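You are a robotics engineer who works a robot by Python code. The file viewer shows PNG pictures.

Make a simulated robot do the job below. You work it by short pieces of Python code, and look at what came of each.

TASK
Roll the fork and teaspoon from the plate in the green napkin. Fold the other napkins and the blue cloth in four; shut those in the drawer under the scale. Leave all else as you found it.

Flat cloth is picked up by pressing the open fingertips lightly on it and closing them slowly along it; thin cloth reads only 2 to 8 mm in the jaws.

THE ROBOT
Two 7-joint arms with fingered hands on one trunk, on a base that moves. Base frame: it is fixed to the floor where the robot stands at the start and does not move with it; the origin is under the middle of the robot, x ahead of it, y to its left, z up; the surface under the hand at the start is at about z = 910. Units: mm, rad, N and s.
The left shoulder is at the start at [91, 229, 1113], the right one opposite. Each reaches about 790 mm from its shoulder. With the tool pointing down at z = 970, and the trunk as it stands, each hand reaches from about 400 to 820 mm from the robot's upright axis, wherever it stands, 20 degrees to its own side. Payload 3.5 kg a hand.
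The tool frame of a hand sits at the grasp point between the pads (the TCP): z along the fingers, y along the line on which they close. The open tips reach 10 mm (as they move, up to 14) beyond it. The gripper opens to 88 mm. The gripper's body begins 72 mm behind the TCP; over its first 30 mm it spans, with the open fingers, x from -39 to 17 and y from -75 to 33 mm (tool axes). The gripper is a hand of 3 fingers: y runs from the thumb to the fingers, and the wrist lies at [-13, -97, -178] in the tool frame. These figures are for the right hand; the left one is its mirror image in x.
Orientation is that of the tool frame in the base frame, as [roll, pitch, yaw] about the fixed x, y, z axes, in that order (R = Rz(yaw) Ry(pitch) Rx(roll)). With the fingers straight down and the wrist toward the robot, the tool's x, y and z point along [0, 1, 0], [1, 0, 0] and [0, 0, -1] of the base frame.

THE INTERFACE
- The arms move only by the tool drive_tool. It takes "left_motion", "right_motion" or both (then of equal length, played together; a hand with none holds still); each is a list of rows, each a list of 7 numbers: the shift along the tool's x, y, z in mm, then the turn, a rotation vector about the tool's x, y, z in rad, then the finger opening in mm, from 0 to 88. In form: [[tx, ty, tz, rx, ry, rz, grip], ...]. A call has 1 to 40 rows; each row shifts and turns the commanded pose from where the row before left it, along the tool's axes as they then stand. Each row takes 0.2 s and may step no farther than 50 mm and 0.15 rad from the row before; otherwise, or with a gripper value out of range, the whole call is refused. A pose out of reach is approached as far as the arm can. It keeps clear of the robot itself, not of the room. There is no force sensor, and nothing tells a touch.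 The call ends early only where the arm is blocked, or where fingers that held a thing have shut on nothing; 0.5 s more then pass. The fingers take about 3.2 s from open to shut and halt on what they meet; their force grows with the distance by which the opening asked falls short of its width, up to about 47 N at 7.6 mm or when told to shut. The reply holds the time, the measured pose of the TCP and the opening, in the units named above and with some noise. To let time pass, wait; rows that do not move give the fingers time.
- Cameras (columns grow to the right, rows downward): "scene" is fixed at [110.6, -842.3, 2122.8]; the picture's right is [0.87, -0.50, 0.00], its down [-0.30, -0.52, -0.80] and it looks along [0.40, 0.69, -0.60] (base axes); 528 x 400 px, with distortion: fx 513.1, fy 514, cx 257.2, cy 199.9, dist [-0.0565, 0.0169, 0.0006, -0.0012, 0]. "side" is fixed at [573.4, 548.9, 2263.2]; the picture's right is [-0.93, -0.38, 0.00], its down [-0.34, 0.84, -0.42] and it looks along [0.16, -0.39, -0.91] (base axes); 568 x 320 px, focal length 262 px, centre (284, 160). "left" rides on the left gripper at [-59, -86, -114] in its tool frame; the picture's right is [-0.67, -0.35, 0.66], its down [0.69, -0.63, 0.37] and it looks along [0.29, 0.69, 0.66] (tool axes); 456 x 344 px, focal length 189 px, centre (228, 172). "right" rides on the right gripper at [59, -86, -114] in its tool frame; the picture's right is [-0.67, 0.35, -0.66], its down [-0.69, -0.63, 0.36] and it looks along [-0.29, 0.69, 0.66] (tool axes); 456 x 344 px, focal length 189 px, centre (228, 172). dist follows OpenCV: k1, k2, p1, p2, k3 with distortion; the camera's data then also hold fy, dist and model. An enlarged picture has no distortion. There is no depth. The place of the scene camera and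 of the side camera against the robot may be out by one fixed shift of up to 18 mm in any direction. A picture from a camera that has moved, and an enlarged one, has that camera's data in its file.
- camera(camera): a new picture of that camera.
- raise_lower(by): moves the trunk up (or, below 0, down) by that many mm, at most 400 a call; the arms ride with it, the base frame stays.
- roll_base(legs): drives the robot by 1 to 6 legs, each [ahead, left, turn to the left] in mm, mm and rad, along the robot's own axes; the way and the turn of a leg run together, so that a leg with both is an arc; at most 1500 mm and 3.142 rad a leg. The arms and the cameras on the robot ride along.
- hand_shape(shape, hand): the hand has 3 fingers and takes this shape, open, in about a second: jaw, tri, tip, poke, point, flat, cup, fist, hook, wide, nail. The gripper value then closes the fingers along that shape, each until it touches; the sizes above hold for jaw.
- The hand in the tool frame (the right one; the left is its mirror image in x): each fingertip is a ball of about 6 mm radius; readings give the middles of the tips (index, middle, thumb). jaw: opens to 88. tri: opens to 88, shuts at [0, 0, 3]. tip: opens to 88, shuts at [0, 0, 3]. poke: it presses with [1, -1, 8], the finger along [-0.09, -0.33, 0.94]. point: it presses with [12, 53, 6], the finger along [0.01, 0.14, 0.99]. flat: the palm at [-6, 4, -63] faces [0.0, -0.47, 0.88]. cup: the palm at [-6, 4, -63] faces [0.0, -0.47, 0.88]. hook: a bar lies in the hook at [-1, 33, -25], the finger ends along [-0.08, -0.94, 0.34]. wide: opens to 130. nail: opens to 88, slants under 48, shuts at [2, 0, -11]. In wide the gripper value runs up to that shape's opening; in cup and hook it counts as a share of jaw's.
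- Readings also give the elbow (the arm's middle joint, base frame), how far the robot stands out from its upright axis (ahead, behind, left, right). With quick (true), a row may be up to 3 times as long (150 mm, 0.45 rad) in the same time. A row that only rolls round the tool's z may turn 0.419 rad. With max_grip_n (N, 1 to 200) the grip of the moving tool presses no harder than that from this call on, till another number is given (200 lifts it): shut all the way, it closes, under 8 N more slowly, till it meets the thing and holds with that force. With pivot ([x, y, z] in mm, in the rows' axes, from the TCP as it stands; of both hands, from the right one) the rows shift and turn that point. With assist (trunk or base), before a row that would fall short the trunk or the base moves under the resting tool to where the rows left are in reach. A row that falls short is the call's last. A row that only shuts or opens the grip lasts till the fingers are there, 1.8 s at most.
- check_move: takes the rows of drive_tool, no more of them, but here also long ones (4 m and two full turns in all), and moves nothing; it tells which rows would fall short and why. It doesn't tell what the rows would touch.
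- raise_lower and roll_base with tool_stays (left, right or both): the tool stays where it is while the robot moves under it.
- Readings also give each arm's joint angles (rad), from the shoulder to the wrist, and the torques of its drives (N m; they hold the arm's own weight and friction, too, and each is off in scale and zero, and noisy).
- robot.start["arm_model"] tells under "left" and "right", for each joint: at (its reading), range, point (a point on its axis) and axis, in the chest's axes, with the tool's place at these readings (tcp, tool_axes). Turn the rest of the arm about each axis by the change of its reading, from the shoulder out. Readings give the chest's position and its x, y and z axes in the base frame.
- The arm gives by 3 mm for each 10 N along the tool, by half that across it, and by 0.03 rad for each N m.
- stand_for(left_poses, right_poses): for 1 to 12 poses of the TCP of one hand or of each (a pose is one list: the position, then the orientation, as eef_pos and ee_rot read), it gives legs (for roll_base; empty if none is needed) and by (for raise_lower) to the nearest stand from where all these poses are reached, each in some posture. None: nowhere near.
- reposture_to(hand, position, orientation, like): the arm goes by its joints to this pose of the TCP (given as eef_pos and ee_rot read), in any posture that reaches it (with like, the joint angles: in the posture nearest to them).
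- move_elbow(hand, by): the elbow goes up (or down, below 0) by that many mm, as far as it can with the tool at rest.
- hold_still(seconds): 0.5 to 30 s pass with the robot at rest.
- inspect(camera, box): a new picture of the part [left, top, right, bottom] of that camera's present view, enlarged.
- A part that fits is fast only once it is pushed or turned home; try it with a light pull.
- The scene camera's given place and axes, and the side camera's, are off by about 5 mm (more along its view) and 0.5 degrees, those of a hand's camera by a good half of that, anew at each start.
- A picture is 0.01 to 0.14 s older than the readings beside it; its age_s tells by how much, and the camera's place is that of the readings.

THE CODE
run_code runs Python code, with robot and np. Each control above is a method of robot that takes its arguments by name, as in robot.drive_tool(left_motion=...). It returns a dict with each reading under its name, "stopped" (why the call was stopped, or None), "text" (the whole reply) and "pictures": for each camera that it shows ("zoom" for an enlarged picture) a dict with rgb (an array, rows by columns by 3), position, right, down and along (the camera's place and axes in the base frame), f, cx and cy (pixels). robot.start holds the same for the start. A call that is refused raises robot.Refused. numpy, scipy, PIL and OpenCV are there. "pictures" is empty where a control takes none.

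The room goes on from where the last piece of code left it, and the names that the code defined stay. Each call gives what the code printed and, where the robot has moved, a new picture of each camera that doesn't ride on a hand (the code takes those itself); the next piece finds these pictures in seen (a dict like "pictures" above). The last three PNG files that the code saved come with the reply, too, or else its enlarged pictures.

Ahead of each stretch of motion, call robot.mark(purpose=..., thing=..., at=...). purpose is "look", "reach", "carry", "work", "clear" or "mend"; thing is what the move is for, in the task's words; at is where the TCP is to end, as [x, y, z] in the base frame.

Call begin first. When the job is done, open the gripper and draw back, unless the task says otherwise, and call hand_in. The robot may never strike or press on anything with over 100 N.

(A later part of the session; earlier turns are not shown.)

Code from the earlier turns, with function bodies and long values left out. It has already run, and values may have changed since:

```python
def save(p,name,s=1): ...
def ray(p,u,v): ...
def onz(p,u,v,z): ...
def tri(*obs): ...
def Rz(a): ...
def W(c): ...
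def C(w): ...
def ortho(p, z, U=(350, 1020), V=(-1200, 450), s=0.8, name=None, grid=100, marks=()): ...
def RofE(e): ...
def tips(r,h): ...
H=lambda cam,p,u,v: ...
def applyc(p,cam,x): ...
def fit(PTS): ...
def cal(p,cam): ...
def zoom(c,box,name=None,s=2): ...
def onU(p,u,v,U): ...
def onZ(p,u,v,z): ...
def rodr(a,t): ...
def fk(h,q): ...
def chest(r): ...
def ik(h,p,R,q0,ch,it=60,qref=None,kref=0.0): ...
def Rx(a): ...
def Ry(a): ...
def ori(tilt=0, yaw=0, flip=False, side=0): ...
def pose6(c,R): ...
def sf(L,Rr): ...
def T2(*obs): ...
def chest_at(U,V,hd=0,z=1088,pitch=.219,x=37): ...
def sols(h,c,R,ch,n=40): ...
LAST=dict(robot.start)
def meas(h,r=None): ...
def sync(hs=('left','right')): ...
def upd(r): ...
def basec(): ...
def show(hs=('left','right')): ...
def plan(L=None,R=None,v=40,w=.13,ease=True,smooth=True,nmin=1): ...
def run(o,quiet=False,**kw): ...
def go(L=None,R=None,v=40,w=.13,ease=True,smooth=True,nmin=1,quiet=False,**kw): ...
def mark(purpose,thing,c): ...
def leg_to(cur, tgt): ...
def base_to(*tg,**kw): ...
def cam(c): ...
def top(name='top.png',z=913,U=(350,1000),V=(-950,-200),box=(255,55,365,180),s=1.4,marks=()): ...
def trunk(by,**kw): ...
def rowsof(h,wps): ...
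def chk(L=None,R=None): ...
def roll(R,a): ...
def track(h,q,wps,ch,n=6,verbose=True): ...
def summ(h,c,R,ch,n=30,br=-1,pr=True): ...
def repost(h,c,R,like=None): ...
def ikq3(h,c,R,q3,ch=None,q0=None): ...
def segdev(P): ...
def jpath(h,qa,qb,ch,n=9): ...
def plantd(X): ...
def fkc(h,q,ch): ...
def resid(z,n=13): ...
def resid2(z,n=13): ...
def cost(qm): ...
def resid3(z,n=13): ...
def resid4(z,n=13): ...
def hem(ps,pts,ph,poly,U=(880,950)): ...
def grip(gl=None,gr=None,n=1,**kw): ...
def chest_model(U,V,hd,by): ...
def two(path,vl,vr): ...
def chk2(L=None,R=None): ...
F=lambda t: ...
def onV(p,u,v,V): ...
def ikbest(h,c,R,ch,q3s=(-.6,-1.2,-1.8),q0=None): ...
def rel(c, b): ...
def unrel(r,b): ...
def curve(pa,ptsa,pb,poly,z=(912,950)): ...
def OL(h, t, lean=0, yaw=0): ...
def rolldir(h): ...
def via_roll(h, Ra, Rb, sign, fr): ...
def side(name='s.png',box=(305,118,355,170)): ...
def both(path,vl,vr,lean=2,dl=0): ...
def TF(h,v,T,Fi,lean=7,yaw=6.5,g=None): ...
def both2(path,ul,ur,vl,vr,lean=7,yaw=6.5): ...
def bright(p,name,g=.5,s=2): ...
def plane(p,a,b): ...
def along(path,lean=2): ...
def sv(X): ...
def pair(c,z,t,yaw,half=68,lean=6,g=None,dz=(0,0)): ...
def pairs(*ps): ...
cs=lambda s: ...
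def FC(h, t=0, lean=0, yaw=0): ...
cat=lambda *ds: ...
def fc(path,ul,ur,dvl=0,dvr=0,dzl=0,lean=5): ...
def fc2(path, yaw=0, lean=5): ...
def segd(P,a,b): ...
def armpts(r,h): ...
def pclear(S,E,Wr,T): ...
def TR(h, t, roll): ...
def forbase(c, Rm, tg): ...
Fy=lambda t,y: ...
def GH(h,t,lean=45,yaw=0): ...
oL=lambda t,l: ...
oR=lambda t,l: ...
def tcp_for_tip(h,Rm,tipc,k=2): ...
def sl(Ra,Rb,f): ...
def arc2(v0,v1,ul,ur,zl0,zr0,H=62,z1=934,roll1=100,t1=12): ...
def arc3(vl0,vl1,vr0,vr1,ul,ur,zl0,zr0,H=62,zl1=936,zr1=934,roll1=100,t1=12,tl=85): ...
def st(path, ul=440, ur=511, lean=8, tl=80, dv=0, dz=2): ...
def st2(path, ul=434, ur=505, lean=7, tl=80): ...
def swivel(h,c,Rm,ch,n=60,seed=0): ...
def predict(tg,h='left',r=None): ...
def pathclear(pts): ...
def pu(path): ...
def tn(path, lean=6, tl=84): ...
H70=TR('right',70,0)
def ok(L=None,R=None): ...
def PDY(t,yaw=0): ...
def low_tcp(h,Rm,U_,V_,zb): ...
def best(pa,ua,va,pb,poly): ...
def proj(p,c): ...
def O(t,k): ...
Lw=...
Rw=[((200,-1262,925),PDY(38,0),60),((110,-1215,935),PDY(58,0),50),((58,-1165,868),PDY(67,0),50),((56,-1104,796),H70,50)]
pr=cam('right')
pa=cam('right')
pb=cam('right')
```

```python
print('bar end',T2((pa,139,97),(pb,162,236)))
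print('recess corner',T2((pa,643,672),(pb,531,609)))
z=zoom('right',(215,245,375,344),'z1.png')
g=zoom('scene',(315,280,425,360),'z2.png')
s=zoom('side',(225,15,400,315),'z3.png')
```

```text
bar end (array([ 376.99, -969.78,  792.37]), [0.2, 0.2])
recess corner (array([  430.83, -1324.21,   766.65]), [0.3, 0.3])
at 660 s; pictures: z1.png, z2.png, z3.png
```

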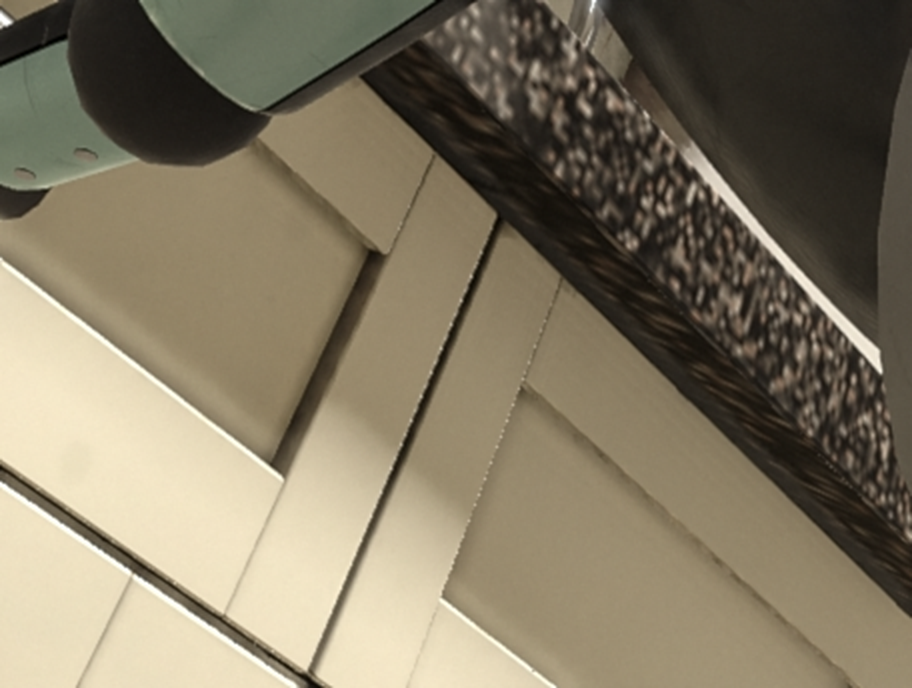

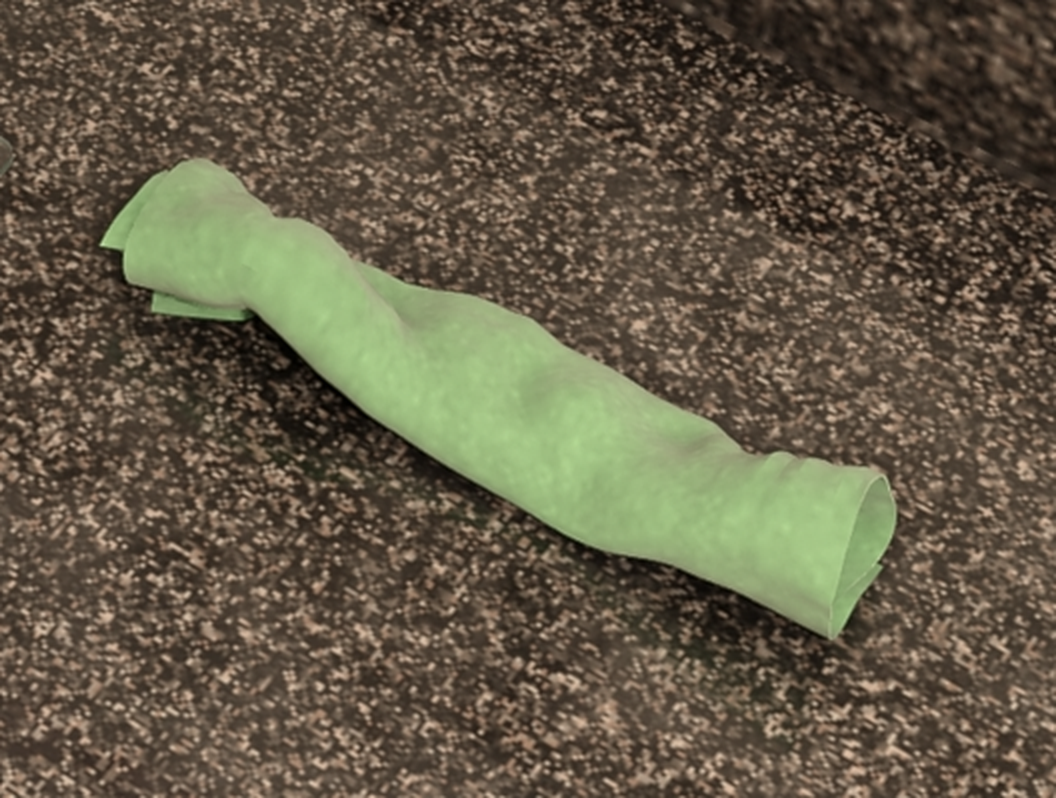

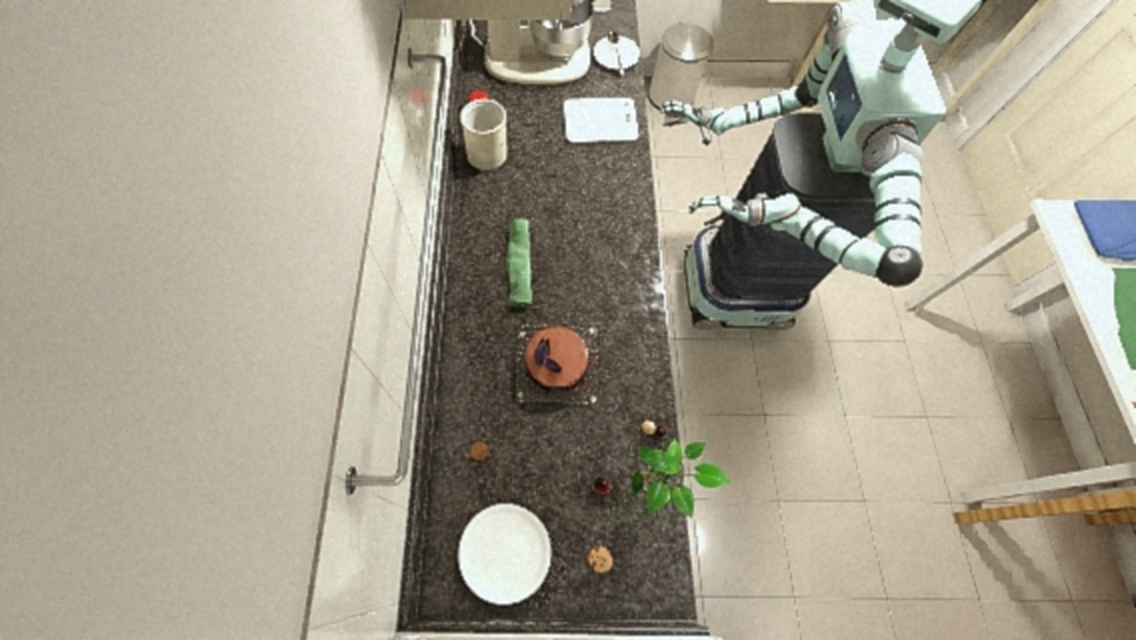

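```python
t=zoom('side',(498,95,568,205),'z1.png')
t2=zoom('side',(530,100,568,135),'z2.png')
show()
```

```text
t 659.8 stopped None base [-166.1  -839.13    0.  ] chest [-167.78 -839.33 1192.9 ] pitch 0.094
  left [ 305.54 -538.47 1033.6 ] off [ 0.54  1.53 -1.4 ] ang 0.002 g 58.0 q [ 0.5   1.61 -0.83  2.4  -0.1  -1.05  2.08] elb [ -57. -305. 1198.]
  right [  300.7  -1100.02   799.5 ] off [ 0.7  -0.02 -0.5 ] ang 0.005 g 58.6 q [-0.1   0.17 -0.12  1.44  0.08  0.74 -0.3 ] elb [ -160. -1128.   893.]
at 660 s; pictures: z1.png, z2.png
```

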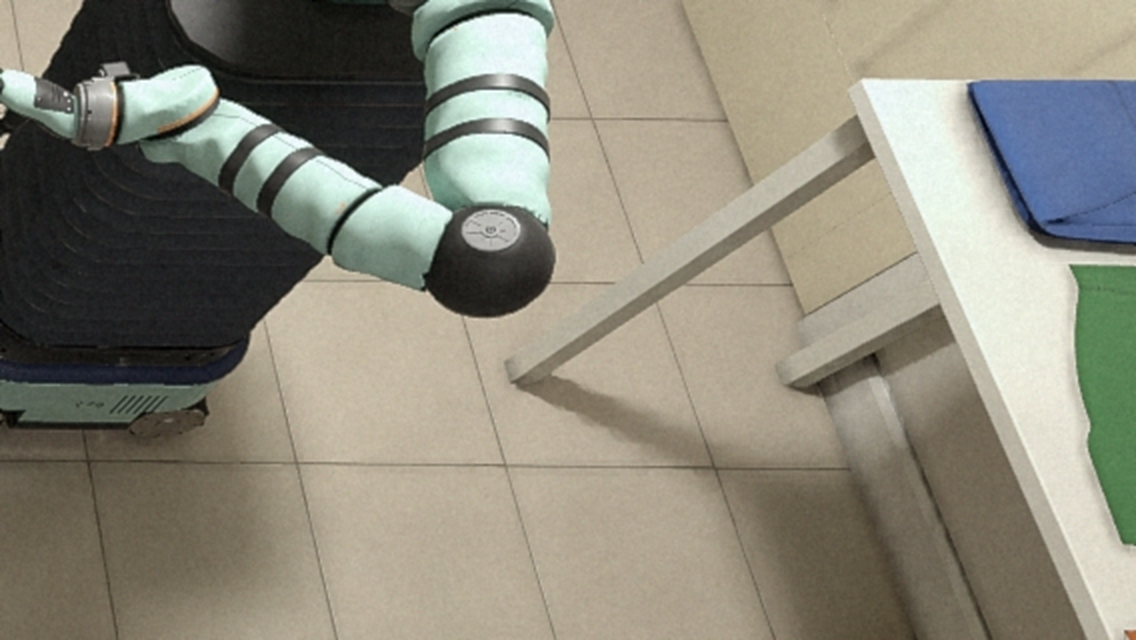

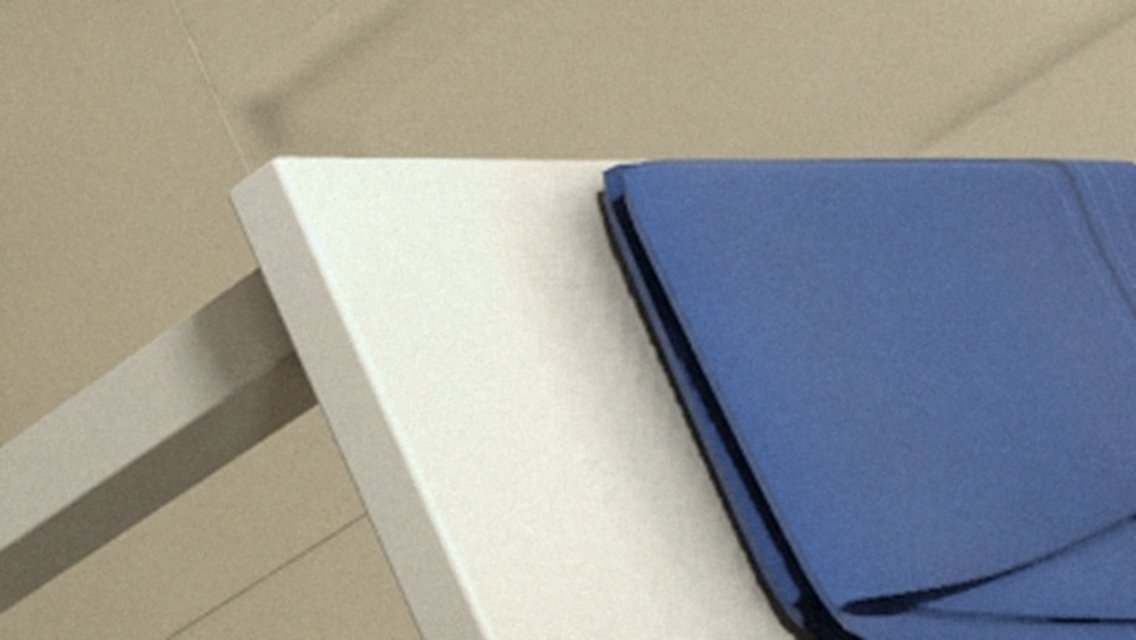

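```python
wp=[((225,-1115,820),PDY(66,0),80)]
print(ok(R=wp))
mark('clear','drawer',(225,-1115,820))
go(R=wp,v=25,nmin=4)
pb=cam('right'); save(pb,'r.png',2)
```

```text
True
t 661.3 stopped None base [-166.1  -839.13    0.  ] chest [-167.78 -839.33 1192.9 ] pitch 0.094
  right [  225.81 -1115.52   819.8 ] off [ 0.81 -0.52 -0.2 ] ang 0.004 g 79.2 q [-0.36  0.21 -0.12  1.74  0.12  0.61 -0.26] elb [ -241. -1137.   915.]
at 661 s; pictures: scene, side, r.png
```

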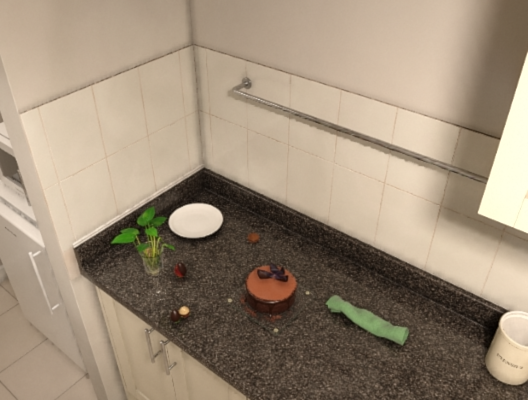

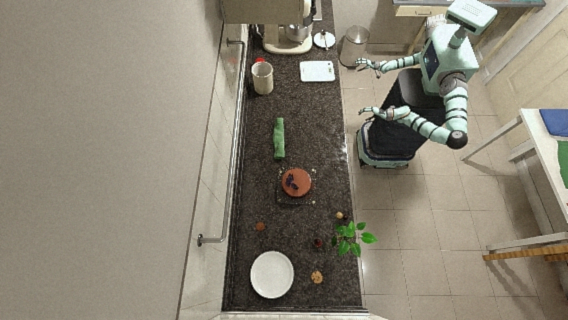

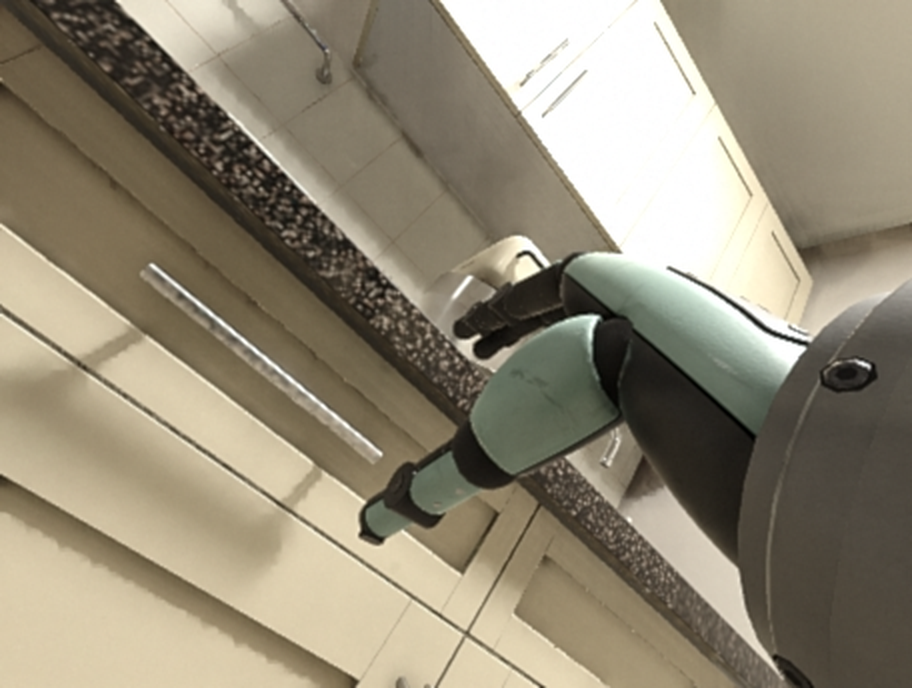

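Request:
hand_in()

```text
Handed in.
```

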